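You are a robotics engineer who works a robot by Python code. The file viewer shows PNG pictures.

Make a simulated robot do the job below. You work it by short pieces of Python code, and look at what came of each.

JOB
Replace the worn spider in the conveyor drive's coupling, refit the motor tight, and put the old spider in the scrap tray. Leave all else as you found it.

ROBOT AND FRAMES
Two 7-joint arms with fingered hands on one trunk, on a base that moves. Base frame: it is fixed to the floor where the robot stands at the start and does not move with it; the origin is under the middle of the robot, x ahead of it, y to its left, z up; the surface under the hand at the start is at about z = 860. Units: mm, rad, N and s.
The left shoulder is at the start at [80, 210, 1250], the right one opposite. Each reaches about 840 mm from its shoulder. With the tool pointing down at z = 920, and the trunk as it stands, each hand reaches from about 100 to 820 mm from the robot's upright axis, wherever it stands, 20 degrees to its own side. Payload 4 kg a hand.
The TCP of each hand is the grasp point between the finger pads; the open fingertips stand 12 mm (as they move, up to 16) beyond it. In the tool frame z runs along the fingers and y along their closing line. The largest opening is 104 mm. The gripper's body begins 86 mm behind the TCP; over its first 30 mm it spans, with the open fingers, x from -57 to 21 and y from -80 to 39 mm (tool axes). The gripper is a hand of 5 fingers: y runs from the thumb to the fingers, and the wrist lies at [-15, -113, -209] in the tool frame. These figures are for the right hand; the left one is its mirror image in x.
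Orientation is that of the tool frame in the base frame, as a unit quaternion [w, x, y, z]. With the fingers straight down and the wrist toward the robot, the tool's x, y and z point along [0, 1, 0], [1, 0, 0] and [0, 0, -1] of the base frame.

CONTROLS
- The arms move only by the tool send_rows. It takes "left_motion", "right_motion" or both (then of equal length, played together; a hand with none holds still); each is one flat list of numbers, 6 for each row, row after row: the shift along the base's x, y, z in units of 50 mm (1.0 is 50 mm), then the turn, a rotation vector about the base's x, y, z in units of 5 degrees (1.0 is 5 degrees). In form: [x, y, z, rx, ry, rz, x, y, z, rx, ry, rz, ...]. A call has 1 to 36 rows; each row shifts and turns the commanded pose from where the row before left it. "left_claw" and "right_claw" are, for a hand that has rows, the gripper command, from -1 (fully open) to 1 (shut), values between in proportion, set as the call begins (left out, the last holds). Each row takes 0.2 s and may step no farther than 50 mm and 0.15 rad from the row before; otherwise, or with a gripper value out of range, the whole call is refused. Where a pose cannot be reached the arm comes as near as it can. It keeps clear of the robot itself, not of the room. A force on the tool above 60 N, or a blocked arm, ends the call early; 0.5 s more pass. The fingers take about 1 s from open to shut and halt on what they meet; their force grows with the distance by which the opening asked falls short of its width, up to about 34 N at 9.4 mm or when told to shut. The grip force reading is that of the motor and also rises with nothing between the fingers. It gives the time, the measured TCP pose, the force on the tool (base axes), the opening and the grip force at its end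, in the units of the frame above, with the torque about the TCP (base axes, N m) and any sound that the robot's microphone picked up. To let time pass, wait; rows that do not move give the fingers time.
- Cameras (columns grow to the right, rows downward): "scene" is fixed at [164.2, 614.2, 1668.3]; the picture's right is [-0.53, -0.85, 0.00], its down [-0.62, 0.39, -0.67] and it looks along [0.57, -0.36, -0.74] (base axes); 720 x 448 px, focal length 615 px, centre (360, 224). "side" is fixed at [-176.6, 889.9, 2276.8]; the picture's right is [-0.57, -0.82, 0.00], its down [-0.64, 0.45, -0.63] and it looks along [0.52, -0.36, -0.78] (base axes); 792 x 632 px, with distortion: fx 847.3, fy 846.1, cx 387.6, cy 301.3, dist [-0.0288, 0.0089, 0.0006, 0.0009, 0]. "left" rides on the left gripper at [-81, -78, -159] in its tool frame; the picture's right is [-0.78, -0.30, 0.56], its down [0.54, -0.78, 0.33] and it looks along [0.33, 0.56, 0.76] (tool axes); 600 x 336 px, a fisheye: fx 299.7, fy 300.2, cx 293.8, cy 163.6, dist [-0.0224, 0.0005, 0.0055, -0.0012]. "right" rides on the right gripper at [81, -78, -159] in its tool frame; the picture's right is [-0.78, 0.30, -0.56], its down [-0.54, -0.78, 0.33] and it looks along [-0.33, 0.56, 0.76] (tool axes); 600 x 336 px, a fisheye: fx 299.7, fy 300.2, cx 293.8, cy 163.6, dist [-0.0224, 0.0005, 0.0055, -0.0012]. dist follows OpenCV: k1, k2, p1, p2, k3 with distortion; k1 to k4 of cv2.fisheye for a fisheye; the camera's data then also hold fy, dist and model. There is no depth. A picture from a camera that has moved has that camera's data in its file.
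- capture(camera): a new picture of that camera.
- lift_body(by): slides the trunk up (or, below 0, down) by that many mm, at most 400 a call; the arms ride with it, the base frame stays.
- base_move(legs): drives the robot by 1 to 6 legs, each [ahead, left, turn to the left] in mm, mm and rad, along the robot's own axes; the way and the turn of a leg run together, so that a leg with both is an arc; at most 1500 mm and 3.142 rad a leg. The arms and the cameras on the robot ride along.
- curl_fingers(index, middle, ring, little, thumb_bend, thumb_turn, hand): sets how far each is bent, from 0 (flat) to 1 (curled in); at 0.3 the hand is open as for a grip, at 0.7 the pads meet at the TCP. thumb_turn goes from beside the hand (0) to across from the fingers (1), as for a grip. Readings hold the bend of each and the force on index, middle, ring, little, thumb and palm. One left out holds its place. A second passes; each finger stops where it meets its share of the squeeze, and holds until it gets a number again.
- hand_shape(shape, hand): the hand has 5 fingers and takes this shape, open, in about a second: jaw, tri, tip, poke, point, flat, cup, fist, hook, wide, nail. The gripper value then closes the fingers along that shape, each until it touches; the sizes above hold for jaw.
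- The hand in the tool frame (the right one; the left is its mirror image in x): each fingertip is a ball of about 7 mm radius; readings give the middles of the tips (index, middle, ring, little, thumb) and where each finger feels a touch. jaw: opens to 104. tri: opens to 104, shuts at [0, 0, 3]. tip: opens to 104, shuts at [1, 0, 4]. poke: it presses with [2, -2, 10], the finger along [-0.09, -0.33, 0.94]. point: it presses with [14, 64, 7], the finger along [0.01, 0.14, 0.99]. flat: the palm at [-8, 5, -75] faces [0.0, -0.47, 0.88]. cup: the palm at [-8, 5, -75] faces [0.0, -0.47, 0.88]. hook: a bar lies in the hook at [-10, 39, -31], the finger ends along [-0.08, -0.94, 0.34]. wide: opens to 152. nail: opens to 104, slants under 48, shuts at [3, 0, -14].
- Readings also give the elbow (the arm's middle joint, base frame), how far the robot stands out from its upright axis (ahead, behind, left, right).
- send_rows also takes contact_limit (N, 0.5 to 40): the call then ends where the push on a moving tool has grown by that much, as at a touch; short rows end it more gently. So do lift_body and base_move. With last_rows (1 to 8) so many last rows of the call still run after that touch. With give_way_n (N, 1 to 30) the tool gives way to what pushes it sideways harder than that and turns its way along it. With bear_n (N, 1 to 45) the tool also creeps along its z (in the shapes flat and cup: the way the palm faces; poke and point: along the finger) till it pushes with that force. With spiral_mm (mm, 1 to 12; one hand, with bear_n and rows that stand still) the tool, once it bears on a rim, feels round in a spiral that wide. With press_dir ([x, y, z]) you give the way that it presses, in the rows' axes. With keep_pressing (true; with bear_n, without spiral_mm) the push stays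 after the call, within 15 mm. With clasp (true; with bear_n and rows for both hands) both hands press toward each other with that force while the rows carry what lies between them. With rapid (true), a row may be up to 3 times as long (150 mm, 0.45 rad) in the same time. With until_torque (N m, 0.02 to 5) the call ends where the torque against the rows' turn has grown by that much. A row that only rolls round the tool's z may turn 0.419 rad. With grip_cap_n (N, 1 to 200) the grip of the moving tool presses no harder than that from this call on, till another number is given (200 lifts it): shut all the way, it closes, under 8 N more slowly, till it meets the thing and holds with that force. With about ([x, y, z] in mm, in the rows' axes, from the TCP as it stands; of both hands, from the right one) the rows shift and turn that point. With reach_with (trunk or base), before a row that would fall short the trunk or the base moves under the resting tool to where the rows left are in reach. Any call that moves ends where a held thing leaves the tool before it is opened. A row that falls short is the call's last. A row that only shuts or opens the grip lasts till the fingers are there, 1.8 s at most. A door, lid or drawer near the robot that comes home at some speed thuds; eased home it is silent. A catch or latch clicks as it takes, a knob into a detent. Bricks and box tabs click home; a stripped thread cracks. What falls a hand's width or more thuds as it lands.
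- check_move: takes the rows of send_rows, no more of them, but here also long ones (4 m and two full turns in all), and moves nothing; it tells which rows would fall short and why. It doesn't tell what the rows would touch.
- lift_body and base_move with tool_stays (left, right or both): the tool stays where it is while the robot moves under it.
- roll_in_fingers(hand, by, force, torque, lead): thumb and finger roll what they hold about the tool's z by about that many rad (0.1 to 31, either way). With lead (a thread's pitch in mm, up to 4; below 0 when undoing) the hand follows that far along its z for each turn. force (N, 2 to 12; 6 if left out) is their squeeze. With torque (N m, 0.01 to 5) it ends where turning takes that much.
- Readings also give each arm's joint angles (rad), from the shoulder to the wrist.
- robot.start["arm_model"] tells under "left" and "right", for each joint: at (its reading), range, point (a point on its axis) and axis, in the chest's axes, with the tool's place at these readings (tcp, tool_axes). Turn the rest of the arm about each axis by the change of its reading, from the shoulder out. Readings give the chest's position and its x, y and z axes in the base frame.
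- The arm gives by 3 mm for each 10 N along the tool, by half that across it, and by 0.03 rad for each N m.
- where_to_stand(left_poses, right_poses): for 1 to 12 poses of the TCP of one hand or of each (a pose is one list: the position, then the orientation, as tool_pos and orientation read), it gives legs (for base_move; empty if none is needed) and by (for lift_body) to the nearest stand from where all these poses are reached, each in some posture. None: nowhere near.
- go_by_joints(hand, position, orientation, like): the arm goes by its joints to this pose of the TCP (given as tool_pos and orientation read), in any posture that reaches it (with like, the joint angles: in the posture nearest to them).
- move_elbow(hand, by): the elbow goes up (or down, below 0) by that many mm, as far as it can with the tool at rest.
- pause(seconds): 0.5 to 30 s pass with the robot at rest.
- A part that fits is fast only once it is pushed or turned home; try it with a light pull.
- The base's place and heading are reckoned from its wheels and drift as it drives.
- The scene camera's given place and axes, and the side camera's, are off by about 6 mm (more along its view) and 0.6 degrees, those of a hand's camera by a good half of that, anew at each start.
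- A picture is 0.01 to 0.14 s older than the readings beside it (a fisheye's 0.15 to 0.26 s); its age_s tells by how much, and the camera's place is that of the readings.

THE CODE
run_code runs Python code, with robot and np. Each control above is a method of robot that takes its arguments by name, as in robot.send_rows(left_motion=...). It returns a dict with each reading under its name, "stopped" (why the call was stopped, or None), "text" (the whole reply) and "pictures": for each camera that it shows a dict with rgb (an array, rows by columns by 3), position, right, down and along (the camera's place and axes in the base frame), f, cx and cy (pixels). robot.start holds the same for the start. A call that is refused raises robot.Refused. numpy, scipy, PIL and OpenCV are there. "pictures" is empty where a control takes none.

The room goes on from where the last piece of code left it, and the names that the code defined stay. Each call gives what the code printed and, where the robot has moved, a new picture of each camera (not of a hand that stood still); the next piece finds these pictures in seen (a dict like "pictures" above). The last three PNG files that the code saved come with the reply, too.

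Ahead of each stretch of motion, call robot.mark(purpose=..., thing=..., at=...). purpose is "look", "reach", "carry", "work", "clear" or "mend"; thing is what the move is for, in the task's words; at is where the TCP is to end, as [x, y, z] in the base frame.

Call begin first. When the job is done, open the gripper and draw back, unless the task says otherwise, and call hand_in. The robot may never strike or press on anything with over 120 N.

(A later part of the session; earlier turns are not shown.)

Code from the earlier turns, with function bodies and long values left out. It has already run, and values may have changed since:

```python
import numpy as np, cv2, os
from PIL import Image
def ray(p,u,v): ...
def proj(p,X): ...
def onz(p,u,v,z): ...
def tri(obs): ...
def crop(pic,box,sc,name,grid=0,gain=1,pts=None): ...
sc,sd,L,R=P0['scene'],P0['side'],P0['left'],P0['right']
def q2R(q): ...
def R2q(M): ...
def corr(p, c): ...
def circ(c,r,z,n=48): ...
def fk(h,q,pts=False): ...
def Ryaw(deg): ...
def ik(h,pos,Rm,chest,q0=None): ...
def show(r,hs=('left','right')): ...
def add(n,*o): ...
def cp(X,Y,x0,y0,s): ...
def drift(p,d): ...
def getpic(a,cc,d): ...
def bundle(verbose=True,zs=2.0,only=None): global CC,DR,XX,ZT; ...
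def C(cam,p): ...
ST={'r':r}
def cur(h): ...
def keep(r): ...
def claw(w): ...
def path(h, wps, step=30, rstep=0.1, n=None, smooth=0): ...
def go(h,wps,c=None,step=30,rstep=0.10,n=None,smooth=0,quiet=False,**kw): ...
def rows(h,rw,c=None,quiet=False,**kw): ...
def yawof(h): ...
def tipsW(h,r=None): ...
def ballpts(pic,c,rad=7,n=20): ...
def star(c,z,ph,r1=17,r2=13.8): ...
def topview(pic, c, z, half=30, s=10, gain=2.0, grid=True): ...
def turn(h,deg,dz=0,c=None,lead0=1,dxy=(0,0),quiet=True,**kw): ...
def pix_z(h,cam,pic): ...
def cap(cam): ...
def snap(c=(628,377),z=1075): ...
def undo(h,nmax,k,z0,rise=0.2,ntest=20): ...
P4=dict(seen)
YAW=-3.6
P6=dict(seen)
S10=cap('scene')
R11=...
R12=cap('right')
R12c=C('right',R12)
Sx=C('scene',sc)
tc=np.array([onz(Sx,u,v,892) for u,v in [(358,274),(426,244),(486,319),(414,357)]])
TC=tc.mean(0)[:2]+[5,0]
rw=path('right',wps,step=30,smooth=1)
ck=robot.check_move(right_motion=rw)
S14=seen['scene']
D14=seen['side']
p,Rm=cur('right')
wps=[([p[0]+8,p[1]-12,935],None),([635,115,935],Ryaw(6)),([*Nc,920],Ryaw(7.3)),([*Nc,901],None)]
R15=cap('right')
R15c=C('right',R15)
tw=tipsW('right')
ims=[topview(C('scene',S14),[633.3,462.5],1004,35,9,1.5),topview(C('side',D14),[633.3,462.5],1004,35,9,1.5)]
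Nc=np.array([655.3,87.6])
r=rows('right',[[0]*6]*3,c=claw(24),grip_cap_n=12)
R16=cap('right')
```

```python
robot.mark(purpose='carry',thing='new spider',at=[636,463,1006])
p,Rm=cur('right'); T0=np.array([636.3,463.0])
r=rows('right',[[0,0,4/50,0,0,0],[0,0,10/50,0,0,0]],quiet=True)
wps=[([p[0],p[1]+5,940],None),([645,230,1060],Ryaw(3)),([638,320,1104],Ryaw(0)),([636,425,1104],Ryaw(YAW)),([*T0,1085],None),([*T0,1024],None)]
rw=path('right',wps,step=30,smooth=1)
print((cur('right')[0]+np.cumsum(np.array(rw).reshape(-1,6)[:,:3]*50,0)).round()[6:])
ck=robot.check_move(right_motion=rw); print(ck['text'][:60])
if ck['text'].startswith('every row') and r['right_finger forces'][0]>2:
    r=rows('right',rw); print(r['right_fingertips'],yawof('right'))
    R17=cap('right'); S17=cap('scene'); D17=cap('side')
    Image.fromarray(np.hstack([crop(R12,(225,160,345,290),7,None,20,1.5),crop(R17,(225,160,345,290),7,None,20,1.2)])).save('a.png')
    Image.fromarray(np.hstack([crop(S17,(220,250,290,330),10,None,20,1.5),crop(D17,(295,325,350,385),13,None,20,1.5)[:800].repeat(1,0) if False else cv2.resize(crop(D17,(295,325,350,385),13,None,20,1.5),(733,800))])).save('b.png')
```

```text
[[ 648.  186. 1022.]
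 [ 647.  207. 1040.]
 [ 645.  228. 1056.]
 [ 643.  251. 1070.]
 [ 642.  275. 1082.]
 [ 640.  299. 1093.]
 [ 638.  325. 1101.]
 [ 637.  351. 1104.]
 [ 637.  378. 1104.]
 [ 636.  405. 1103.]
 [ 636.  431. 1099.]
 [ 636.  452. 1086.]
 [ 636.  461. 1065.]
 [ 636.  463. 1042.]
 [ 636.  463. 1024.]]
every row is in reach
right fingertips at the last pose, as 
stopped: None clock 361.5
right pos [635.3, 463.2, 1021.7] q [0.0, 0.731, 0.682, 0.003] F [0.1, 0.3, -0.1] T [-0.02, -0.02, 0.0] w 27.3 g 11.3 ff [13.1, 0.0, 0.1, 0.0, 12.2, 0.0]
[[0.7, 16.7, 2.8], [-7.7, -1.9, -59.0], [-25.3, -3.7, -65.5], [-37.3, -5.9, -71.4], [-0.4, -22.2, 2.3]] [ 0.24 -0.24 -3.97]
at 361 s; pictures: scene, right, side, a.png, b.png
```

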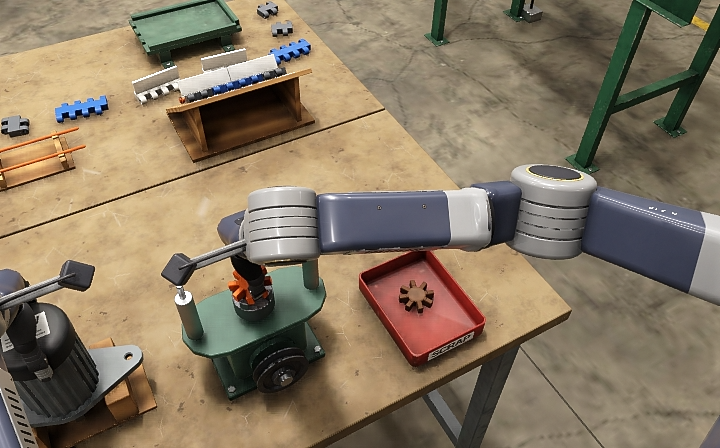

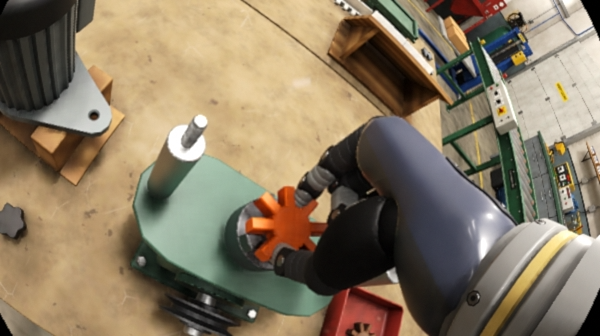

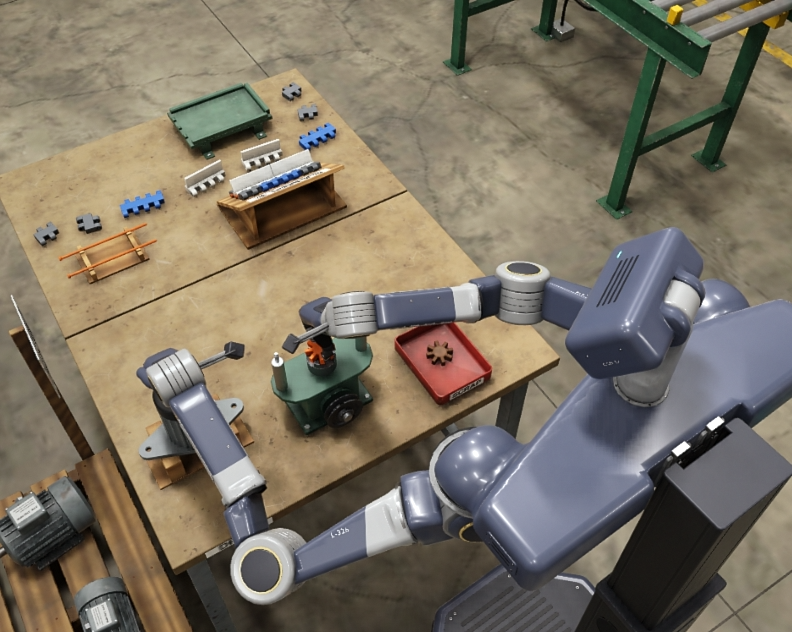

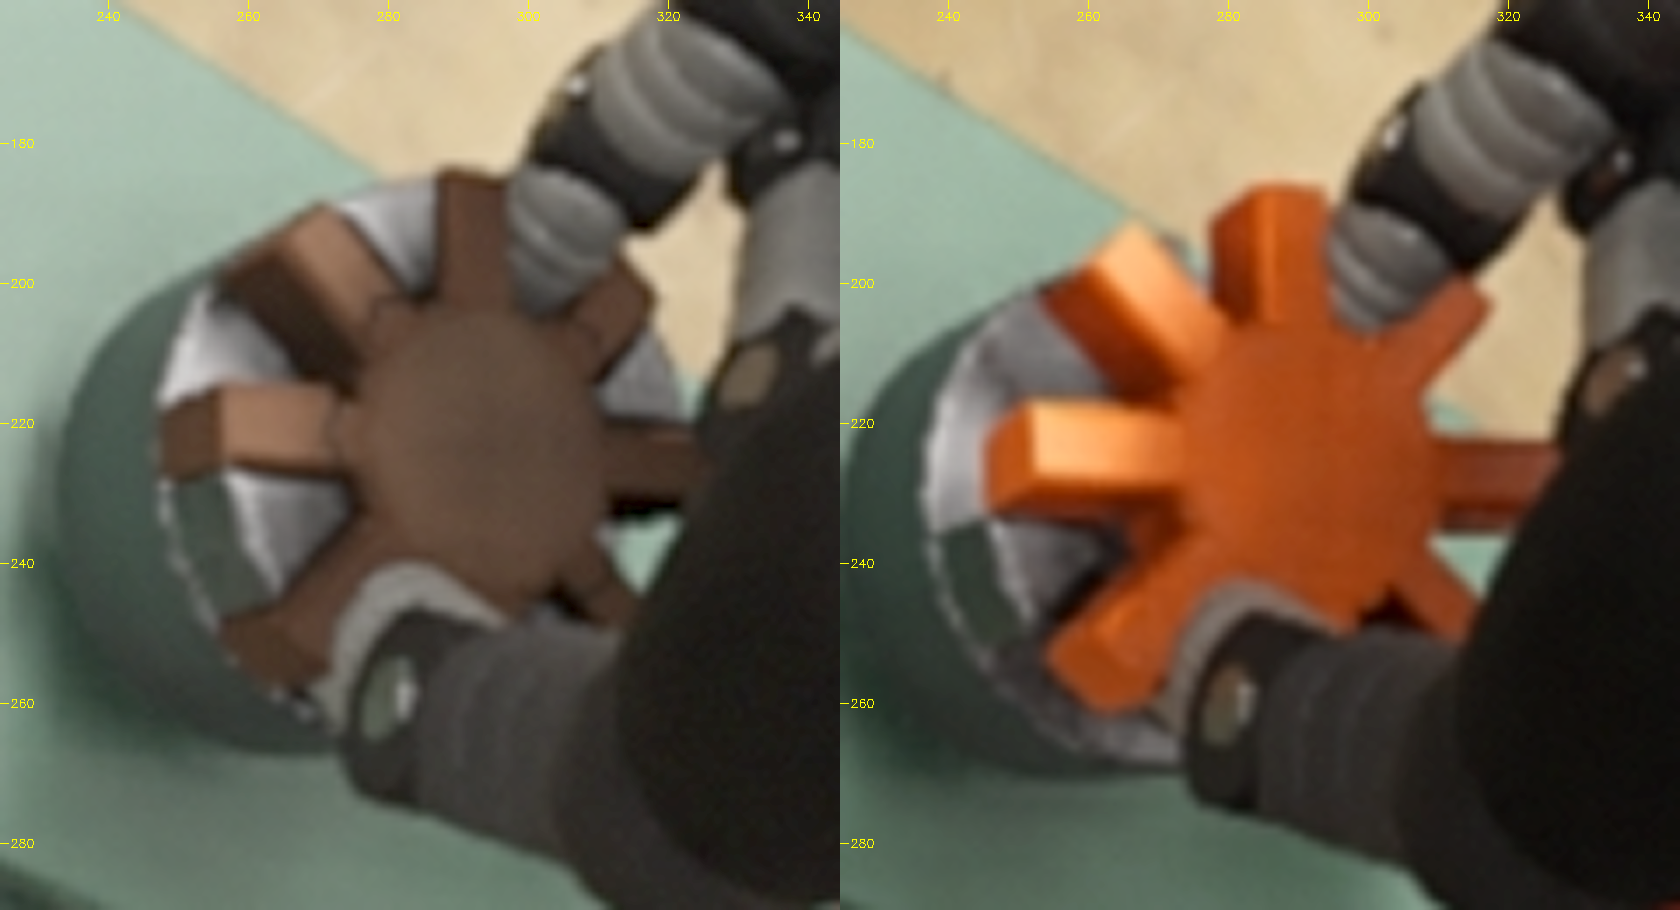

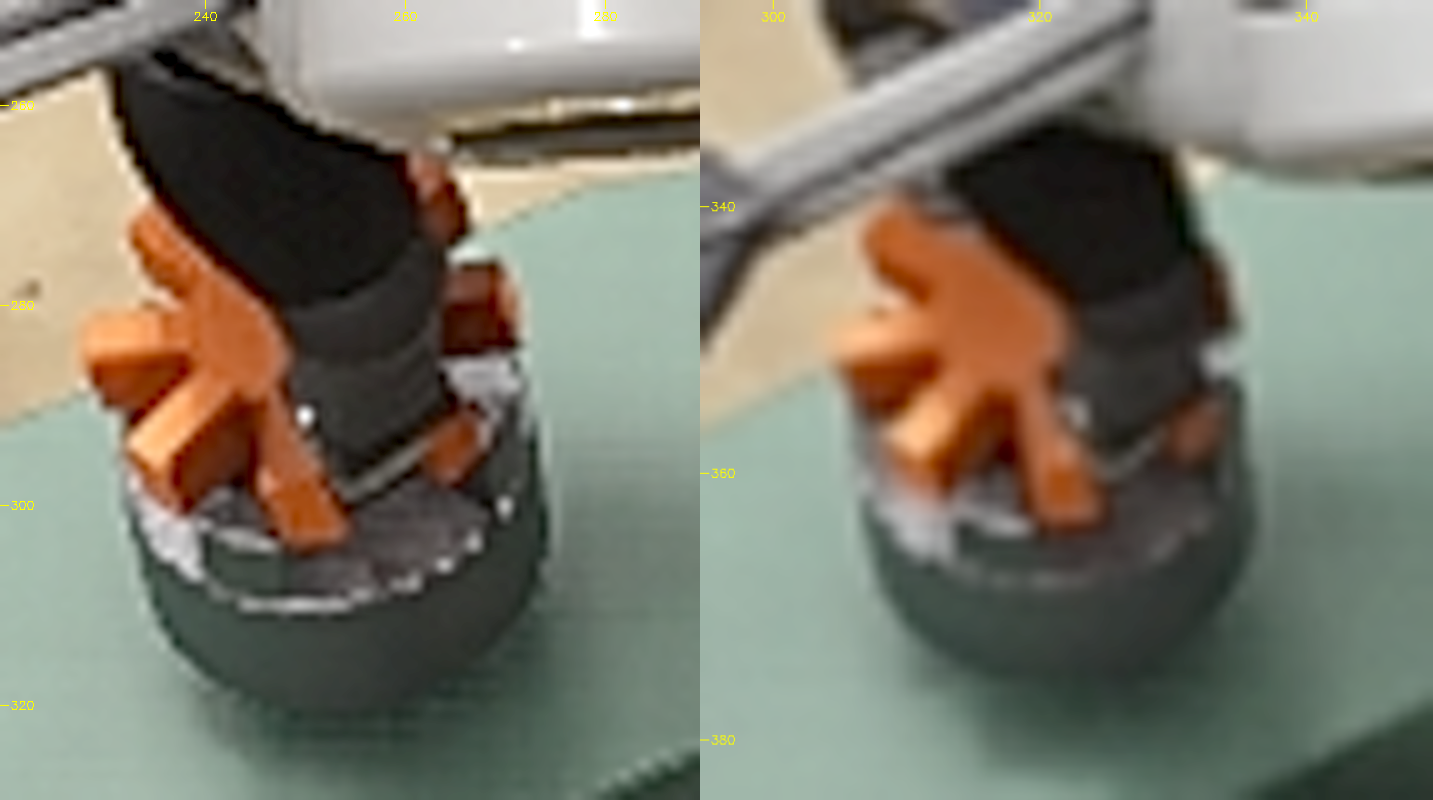

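```python
R17c=C('right',R17); dz=1021.7-1006.5
c0=[634,462]
a=topview(R12c,c0,1007.5,35,10,1.5); b=topview(R17c,c0,1007.5+dz,35,10,1.3)
c=topview(R12c,c0,993.5,35,10,1.5); d=topview(R17c,c0,993.5,35,10,1.5)
def ov(im):
    for g in range(0,700,50): cv2.line(im,(g,0),(g,700),(0,120,120),1); cv2.line(im,(0,g),(700,g),(0,120,120),1)
    return im
Image.fromarray(np.hstack([ov(a),ov(b)])).save('a.png');Image.fromarray(np.hstack([ov(c),ov(d)])).save('b.png')
```

```text
at 361 s; pictures: a.png, b.png
```

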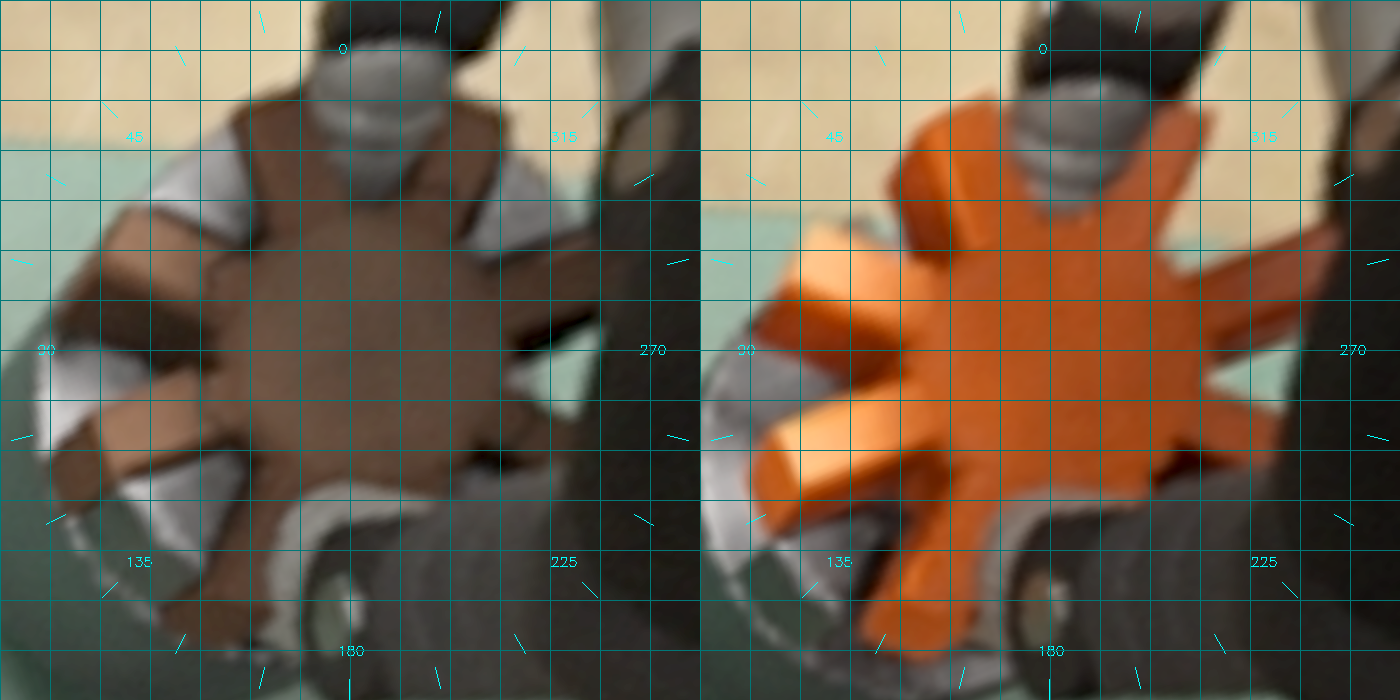

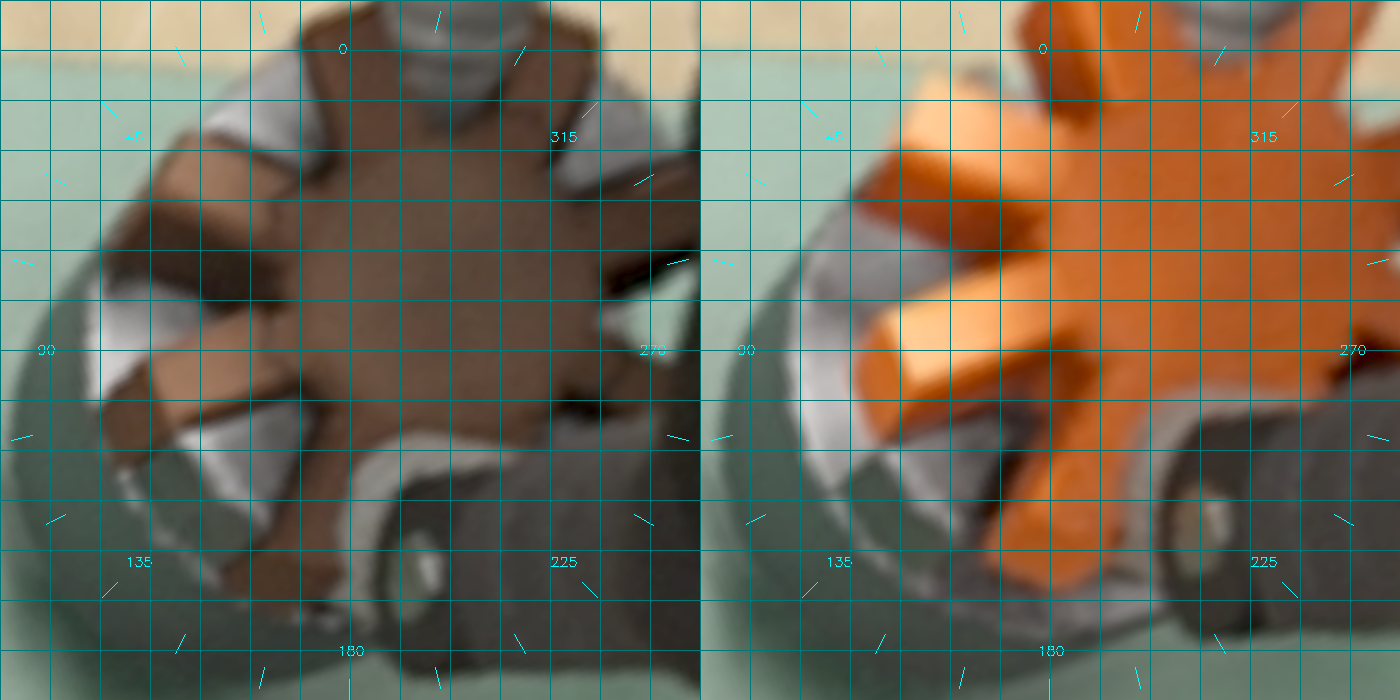

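```python
robot.mark(purpose='work',thing='new spider',at=[635,463,1006])
r=rows('right',[[-0.4/50,-0.6/50,-1/50,0,0,0.05]]+[[0,0,-2/50,0,0,0]]*9,contact_limit=4)
print(r['right_fingertips'],yawof('right'))
R18=cap('right')
Image.fromarray(np.hstack([crop(R12,(225,160,345,290),7,None,20,1.5),crop(R18,(225,160,345,290),7,None,20,1.2)])).save('a.png')
```

```text
stopped: stopped in row 10 (right hand): the force on the tool changed by as much as was asked; the commanded pose now lies on the row's line, as far along as the tool got clock 364.2
right pos [636.6, 463.5, 1006.9] q [0.0, 0.728, 0.685, 0.002] F [0.7, -2.8, 1.2] T [0.03, -0.01, -0.04] w 27.3 g 11.3 ff [16.8, 0.0, 0.1, 0.1, 16.2, 0.1]
[[0.7, 16.7, 2.8], [-7.7, -1.9, -59.0], [-25.3, -3.7, -65.5], [-37.3, -5.9, -71.4], [-0.4, -22.2, 2.3]] [ 0.16 -0.16 -3.49]
at 364 s; pictures: scene, right, side, a.png
```

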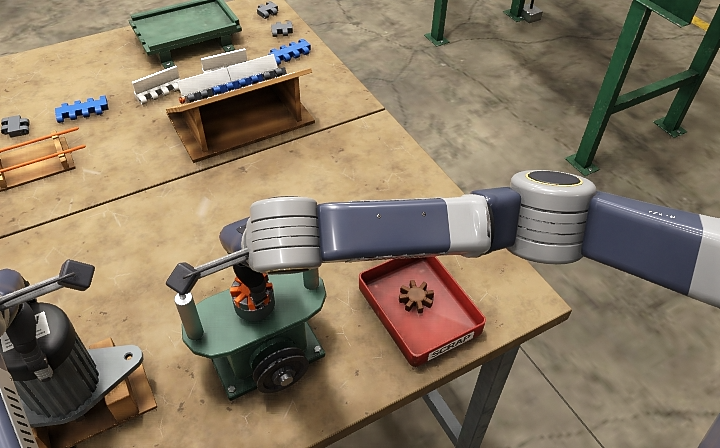

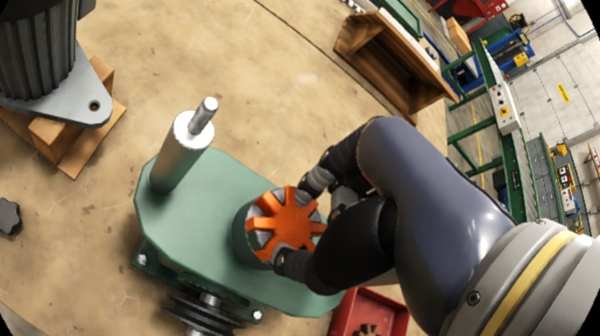

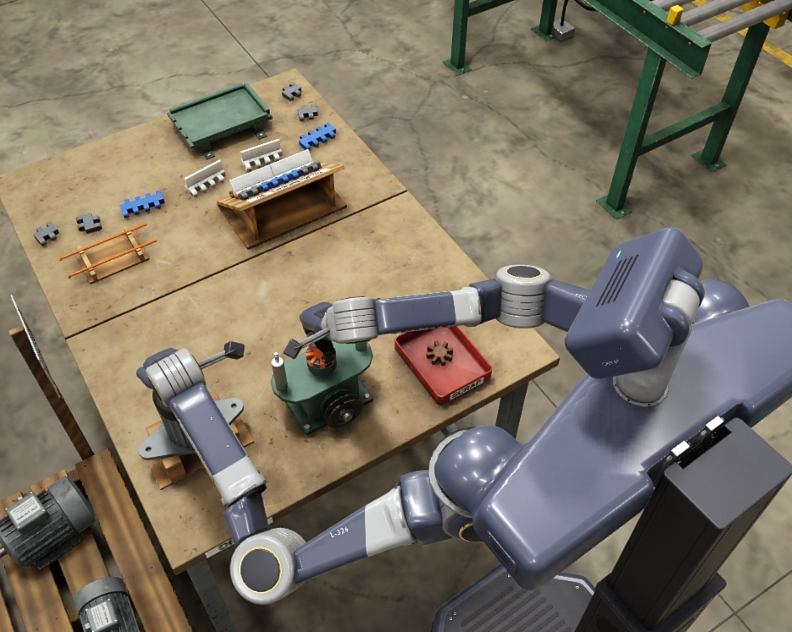

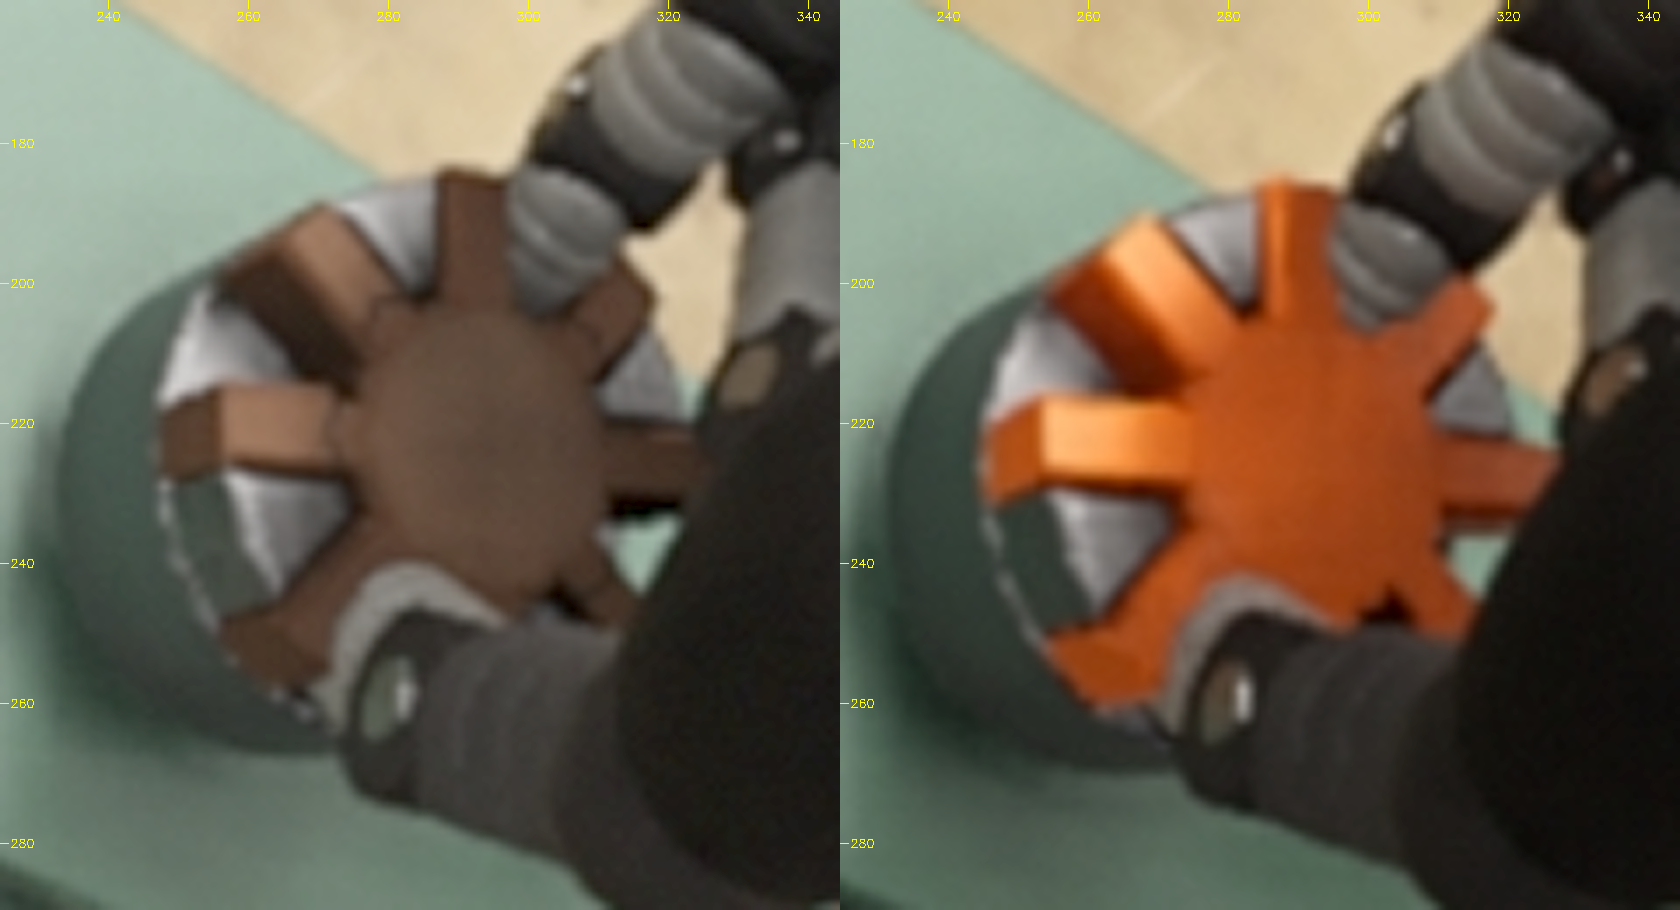

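```python
r=rows('right',[[0,-0.4/50,-1.5/50,0,0,0],[0,0,-1.5/50,0,0,0],[0]*6,[0]*6]); print(r['right_mean force'])
robot.mark(purpose='clear',thing='new spider',at=[680,240,1060])
r=rows('right',[[0,0,2/50,0,0,0]],quiet=True)
r=rows('right',[[0]*6,[0,0,.15,0,0,0],[0,0,.4,0,0,0]],c=claw(60),grip_cap_n=200)
R19=cap('right')
p,Rm=cur('right')
wps=[([p[0],p[1],1085],None),([638,420,1102],None),([655,310,1098],Ryaw(5)),([675,240,1062],Ryaw(12))]
r=go('right',wps,step=30,smooth=1,c=claw(50))
S20=cap('scene');D20=cap('side')
Image.fromarray(np.hstack([crop(R11,(215,180,325,290),7,None,20,1.5),crop(R19,(215,180,325,290),7,None,20,1.2)])).save('a.png')
Image.fromarray(np.hstack([crop(S10,(220,260,290,330),10,None,20,1.5),crop(S20,(220,260,290,330),10,None,20,1.3)])).save('b.png')
show(ST['r'],['left'])
```

```text
stopped: None clock 365.1
right pos [637.2, 461.8, 1006.4] q [0.0, 0.728, 0.686, 0.005] F [0.2, -1.4, 5.0] T [0.08, 0.01, 0.02] w 27.4 g 11.1 ff [18.3, 0.0, 0.0, 0.0, 20.1, 0.1]
[-0.06, -1.62, 5.12]
stopped: None clock 367.4
right pos [635.1, 461.8, 1034.5] q [0.0, 0.728, 0.686, 0.003] F [-0.5, 0.0, -0.1] T [0.0, 0.0, 0.0] w 60.8 g 0.1 ff [0.1, 0.1, 0.0, 0.0, 0.0, 0.1]
stopped: None clock 370.2
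right pos [675.6, 242.4, 1060.0] q [-0.001, 0.63, 0.777, -0.002] F [-0.2, -0.8, -1.0] T [0.03, 0.04, 0.01] w 49.1 g 0.1 ff [0.0, 0.0, 0.0, 0.1, 0.0, 0.0]
stopped: None clock 370.2
left pos [676.4, 715.6, 1038.3] q [0.002, 0.731, 0.682, 0.003] F [-0.8, -0.5, -21.6] T [0.03, 0.03, -0.01] w 88.3 g 33.9 ff [19.6, 10.0, 4.1, 0.0, 32.4, 0.0]
at 370 s; pictures: scene, right, side, a.png, b.png
```

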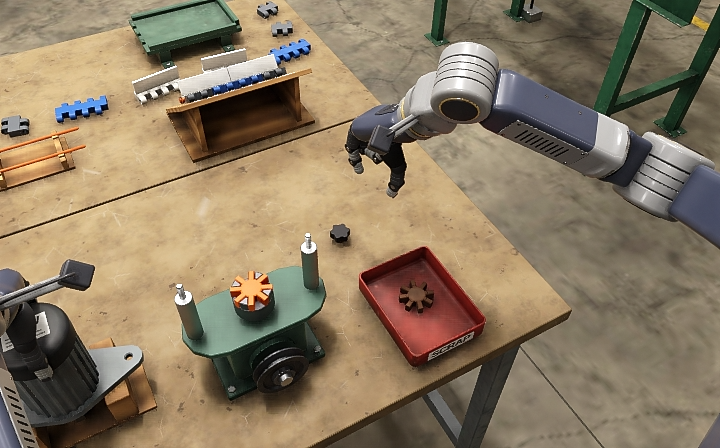

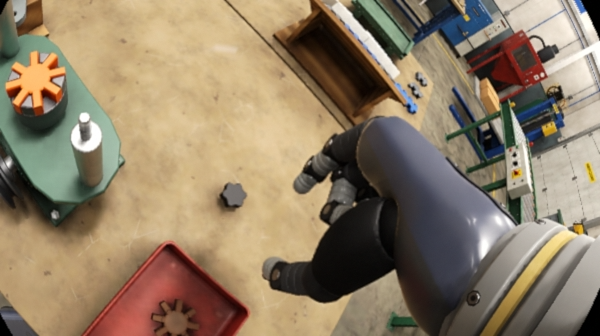

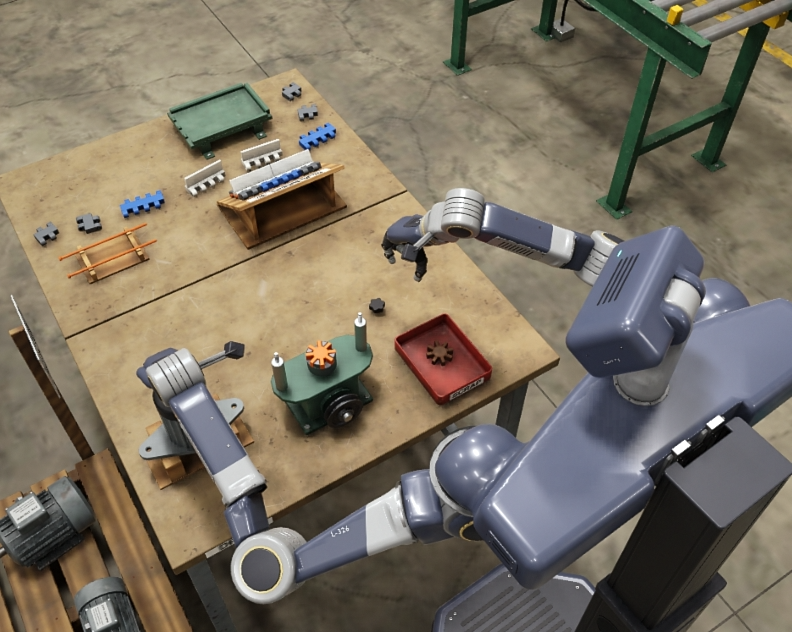

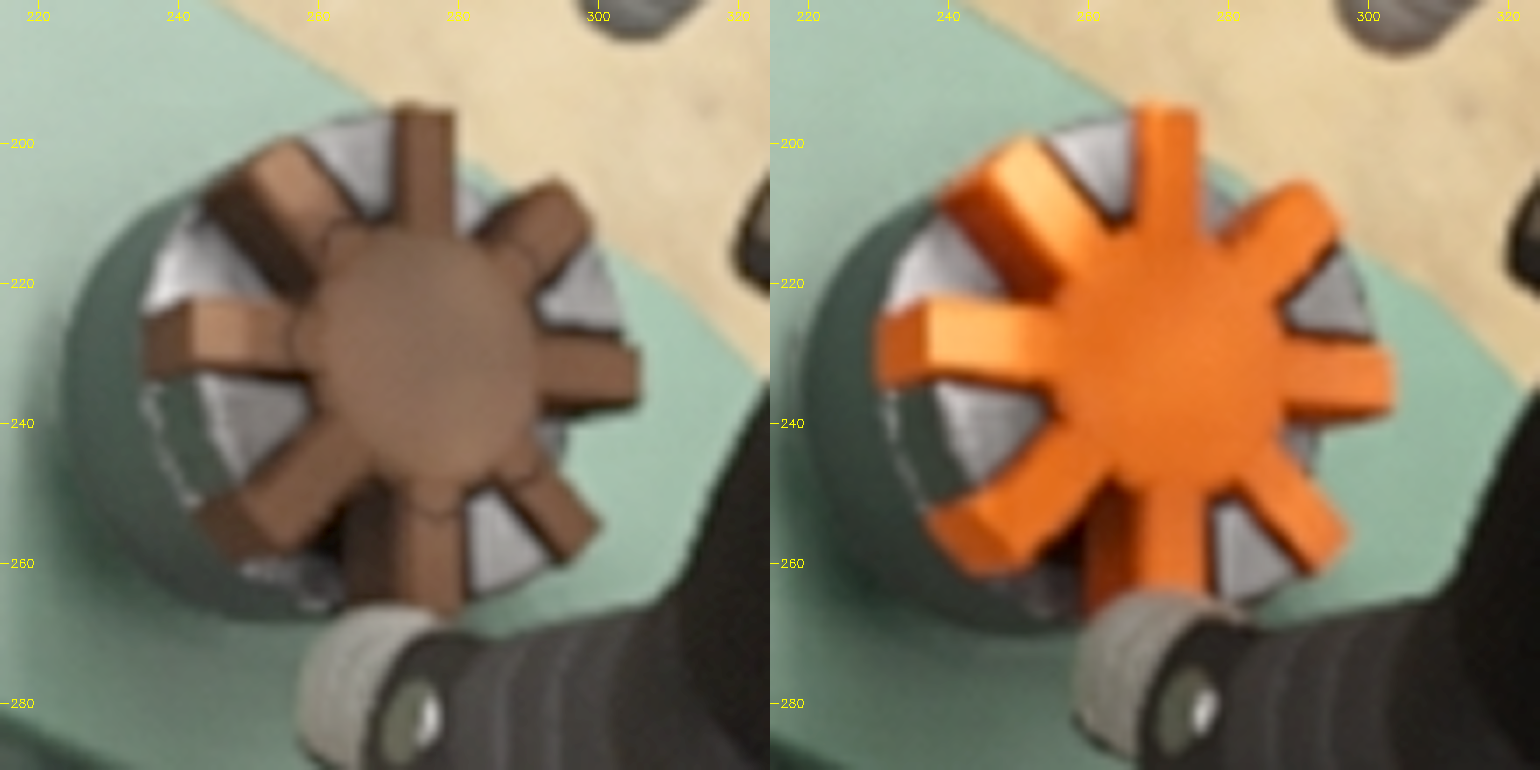

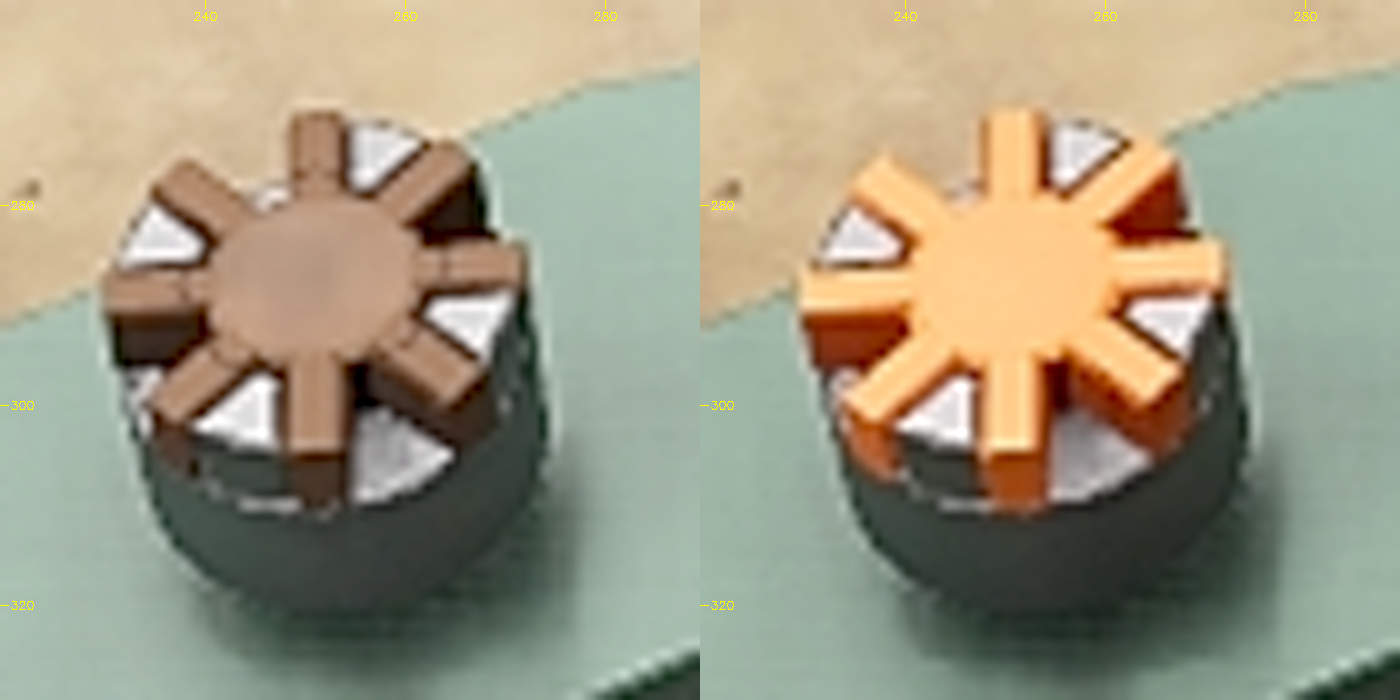

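```python
robot.mark(purpose='carry',thing='motor',at=[633,459,1159])
r=rows('left',[[0,0,2/50,0,0,0],[0,0,4/50,0,0,0],[0,0,6/50,0,0,0],[0,0,8/50,0,0,0]]); print(r['left_fingertips'])
p,Rm=cur('left'); Gm=np.array([633.3,459.0])
wps=[([p[0],p[1],1150],None),([676,700,1205],None),([660,620,1258],None),([641,499,1262],None),([*Gm,1256],Ryaw(-4.0)),([*Gm,1192],None)]
rw=path('left',wps,step=22,smooth=2); print((p+np.cumsum(np.array(rw).reshape(-1,6)[:,:3]*50,0)).round()[6:])
ck=robot.check_move(left_motion=rw); print(ck['text'][:60])
if ck['text'].startswith('every row') and not r['stopped']:
    r=rows('left',rw); print(r['left_fingertips'],yawof('left'))
    L21=cap('left');S21=cap('scene');R21=cap('right');D21=cap('side')
    Image.fromarray(np.hstack([crop(P6['left'],(220,120,470,320),3,None,20,1.7),crop(L21,(220,120,470,320),3,None,20,1.7)])).save('a.png')
    crop(S21,(160,200,340,340),7,'b.png',20,1.7)
    crop(R21,(0,20,150,190),6,'c.png',20,1.7)
```

```text
stopped: None clock 371.5
left pos [676.7, 715.9, 1056.4] q [0.002, 0.73, 0.683, -0.001] F [-0.3, -1.0, -25.2] T [0.0, 0.13, 0.0] w 88.4 g 34.3 ff [19.6, 9.8, 4.1, 0.0, 31.9, 0.0]
[[-7.4, 50.1, 3.8], [11.9, 50.8, 3.9], [29.3, 45.4, 0.9], [43.1, 46.8, -13.2], [-2.6, -47.6, 3.3]]
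[[ 676.  705. 1184.]
 [ 675.  697. 1200.]
 [ 673.  684. 1214.]
 [ 670.  669. 1225.]
 [ 667.  653. 1236.]
 [ 663.  636. 1246.]
 [ 660.  619. 1254.]
 [ 657.  601. 1258.]
 [ 654.  581. 1259.]
 [ 651.  562. 1260.]
 [ 648.  542. 1261.]
 [ 645.  523. 1261.]
 [ 641.  503. 1261.]
 [ 638.  485. 1259.]
 [ 635.  470. 1252.]
 [ 634.  462. 1240.]
 [ 633.  459. 1223.]
 [ 633.  459. 1206.]
 [ 633.  459. 1192.]]
every row is in reach
left fingertips at the last pose, as n
stopped: None clock 377.6
left pos [632.9, 459.2, 1192.3] q [-0.001, 0.732, 0.682, 0.002] F [0.1, 0.3, -25.4] T [-0.02, 0.12, 0.02] w 88.4 g 33.8 ff [19.1, 9.9, 4.2, 0.0, 31.7, 0.0]
[[-7.4, 50.1, 3.8], [11.9, 50.8, 3.9], [29.3, 45.4, 0.9], [43.1, 46.8, -13.2], [-2.6, -47.6, 3.3]] [ 0.24 -0.08 -4.05]
at 378 s; pictures: scene, left, side, a.png, b.png, c.png
```

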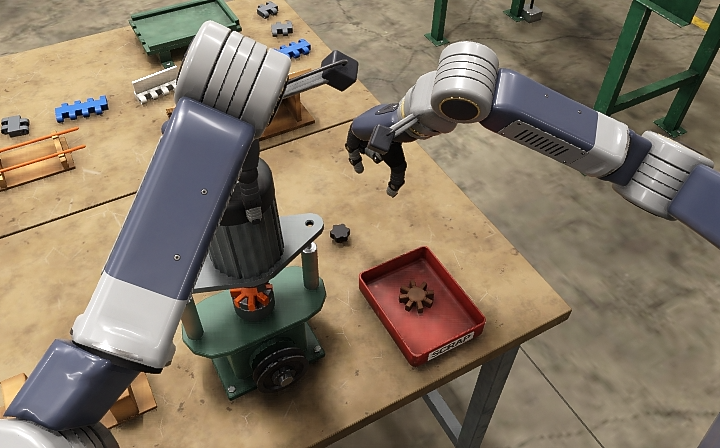

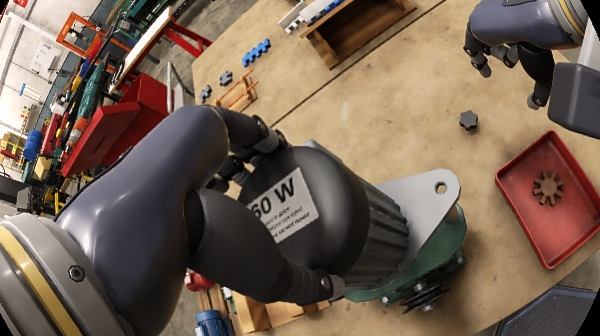

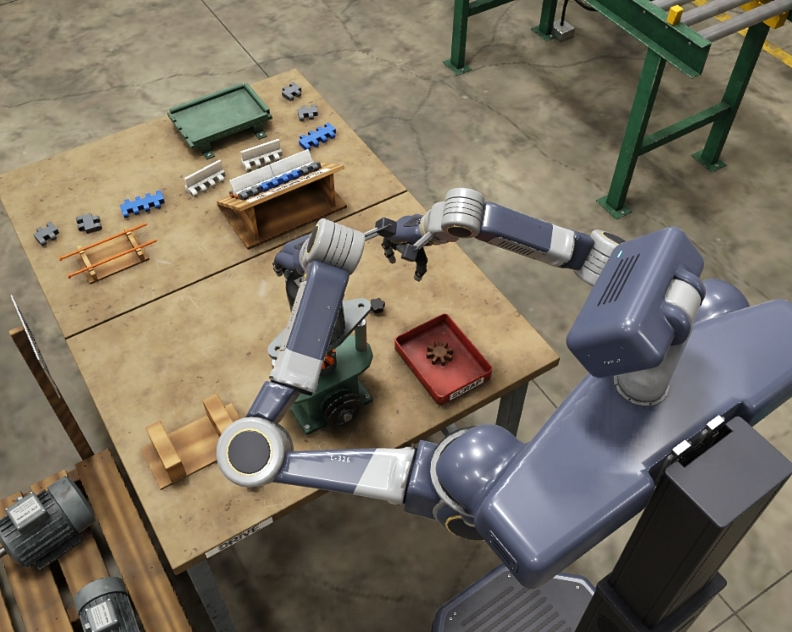

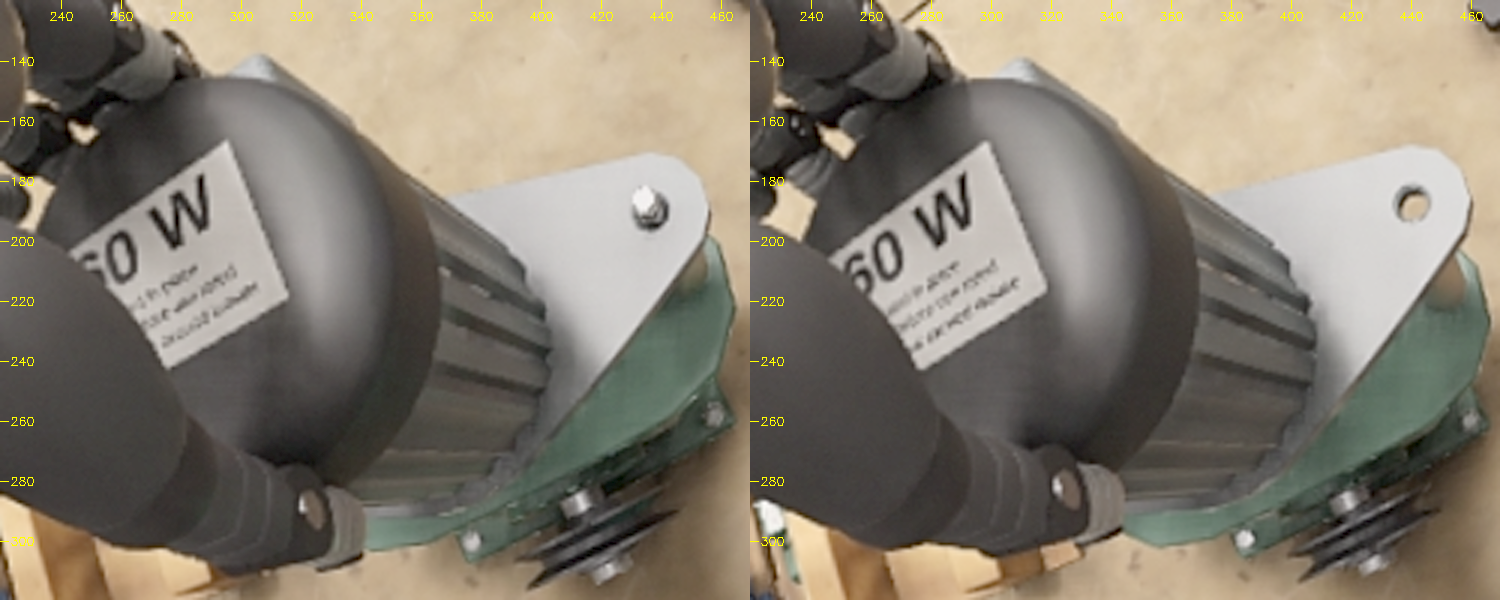

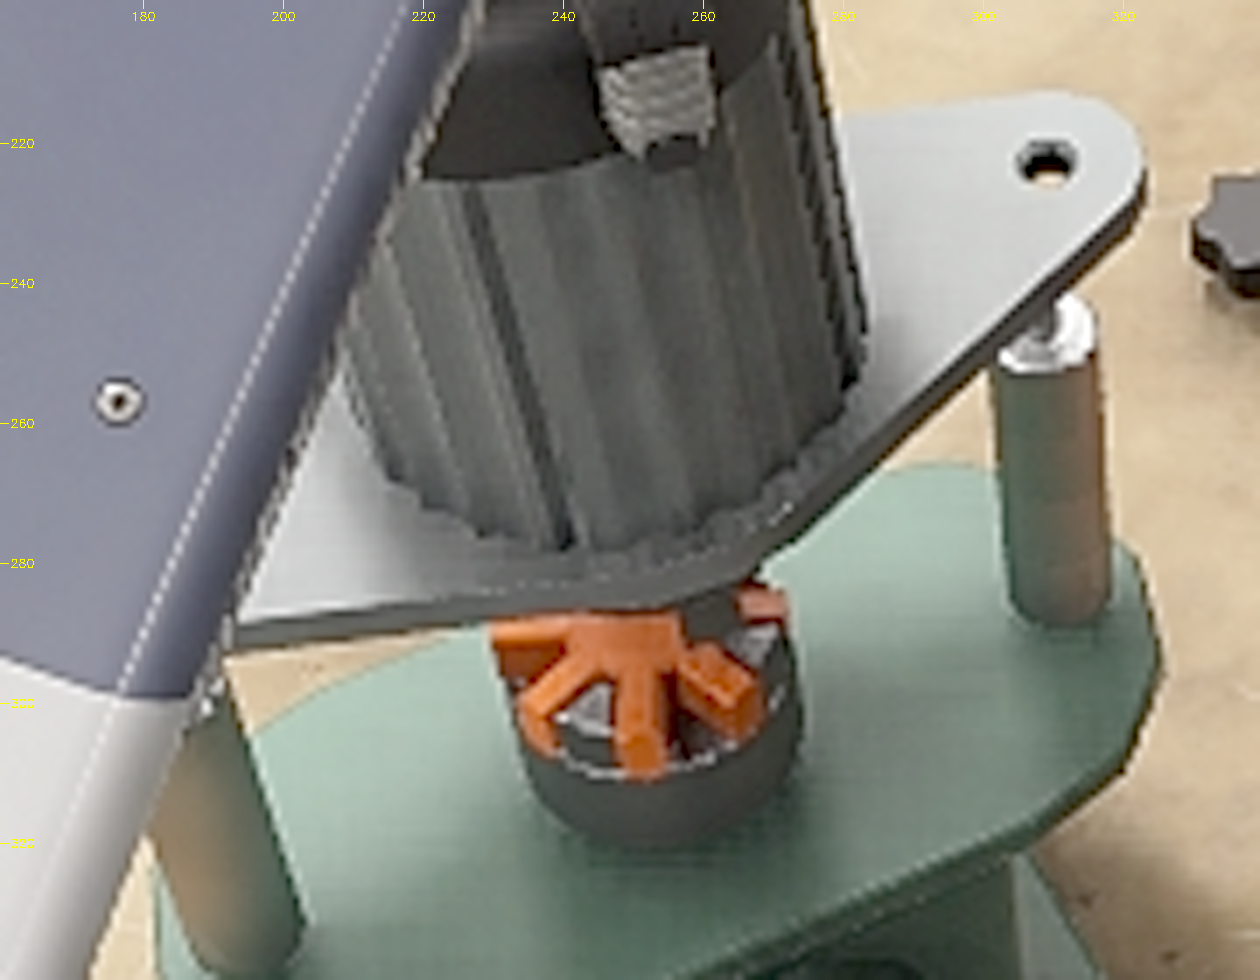

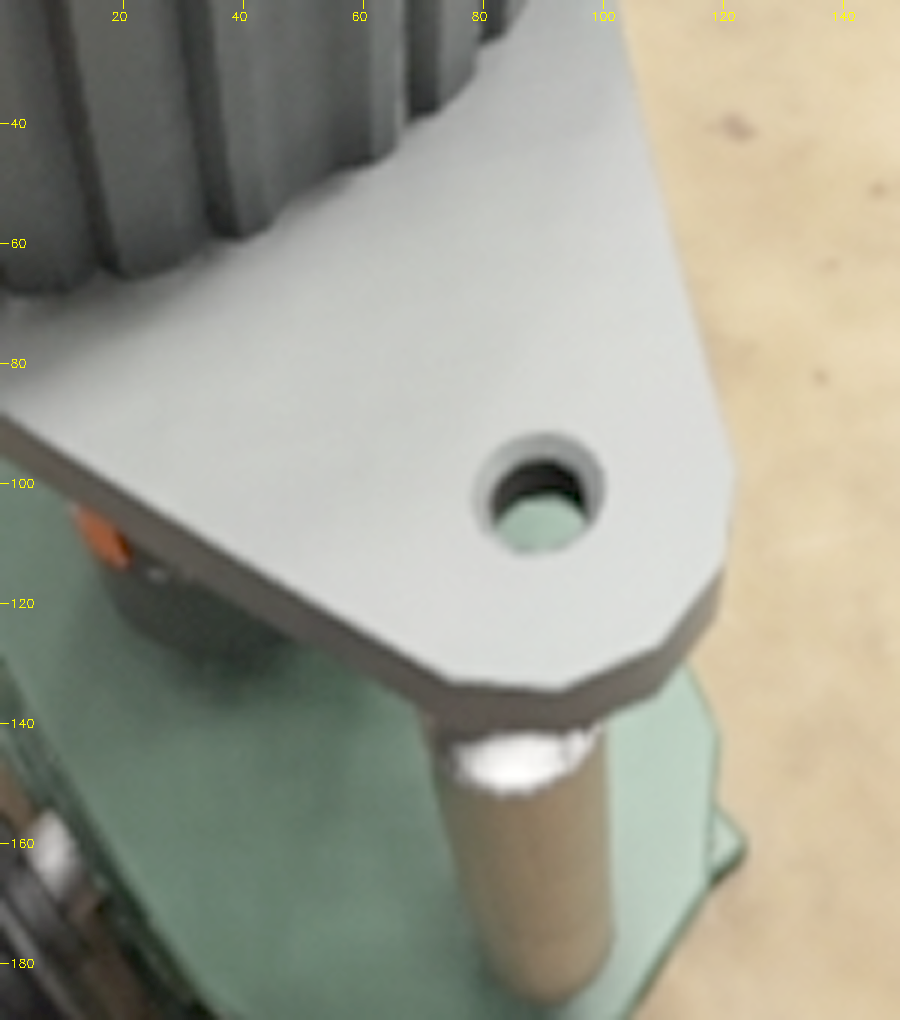

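```python
Image.fromarray(np.hstack([crop(P4['scene'],(290,205,330,255),14,None,10,1.3),crop(S21,(290,205,330,255),14,None,10,1.3)])).save('a.png')
Image.fromarray(np.vstack([np.hstack([crop(P4['side'],(260,285,380,375),7,None,10,1.3),crop(D21,(260,285,380,375),7,None,10,1.3)])])).save('b.png')
Image.fromarray(np.hstack([crop(P6['left'],(415,160,465,210),14,None,10,1.3),crop(L21,(415,160,465,210),14,None,10,1.3)])).save('c.png')
```

```text
at 378 s; pictures: a.png, b.png, c.png
```

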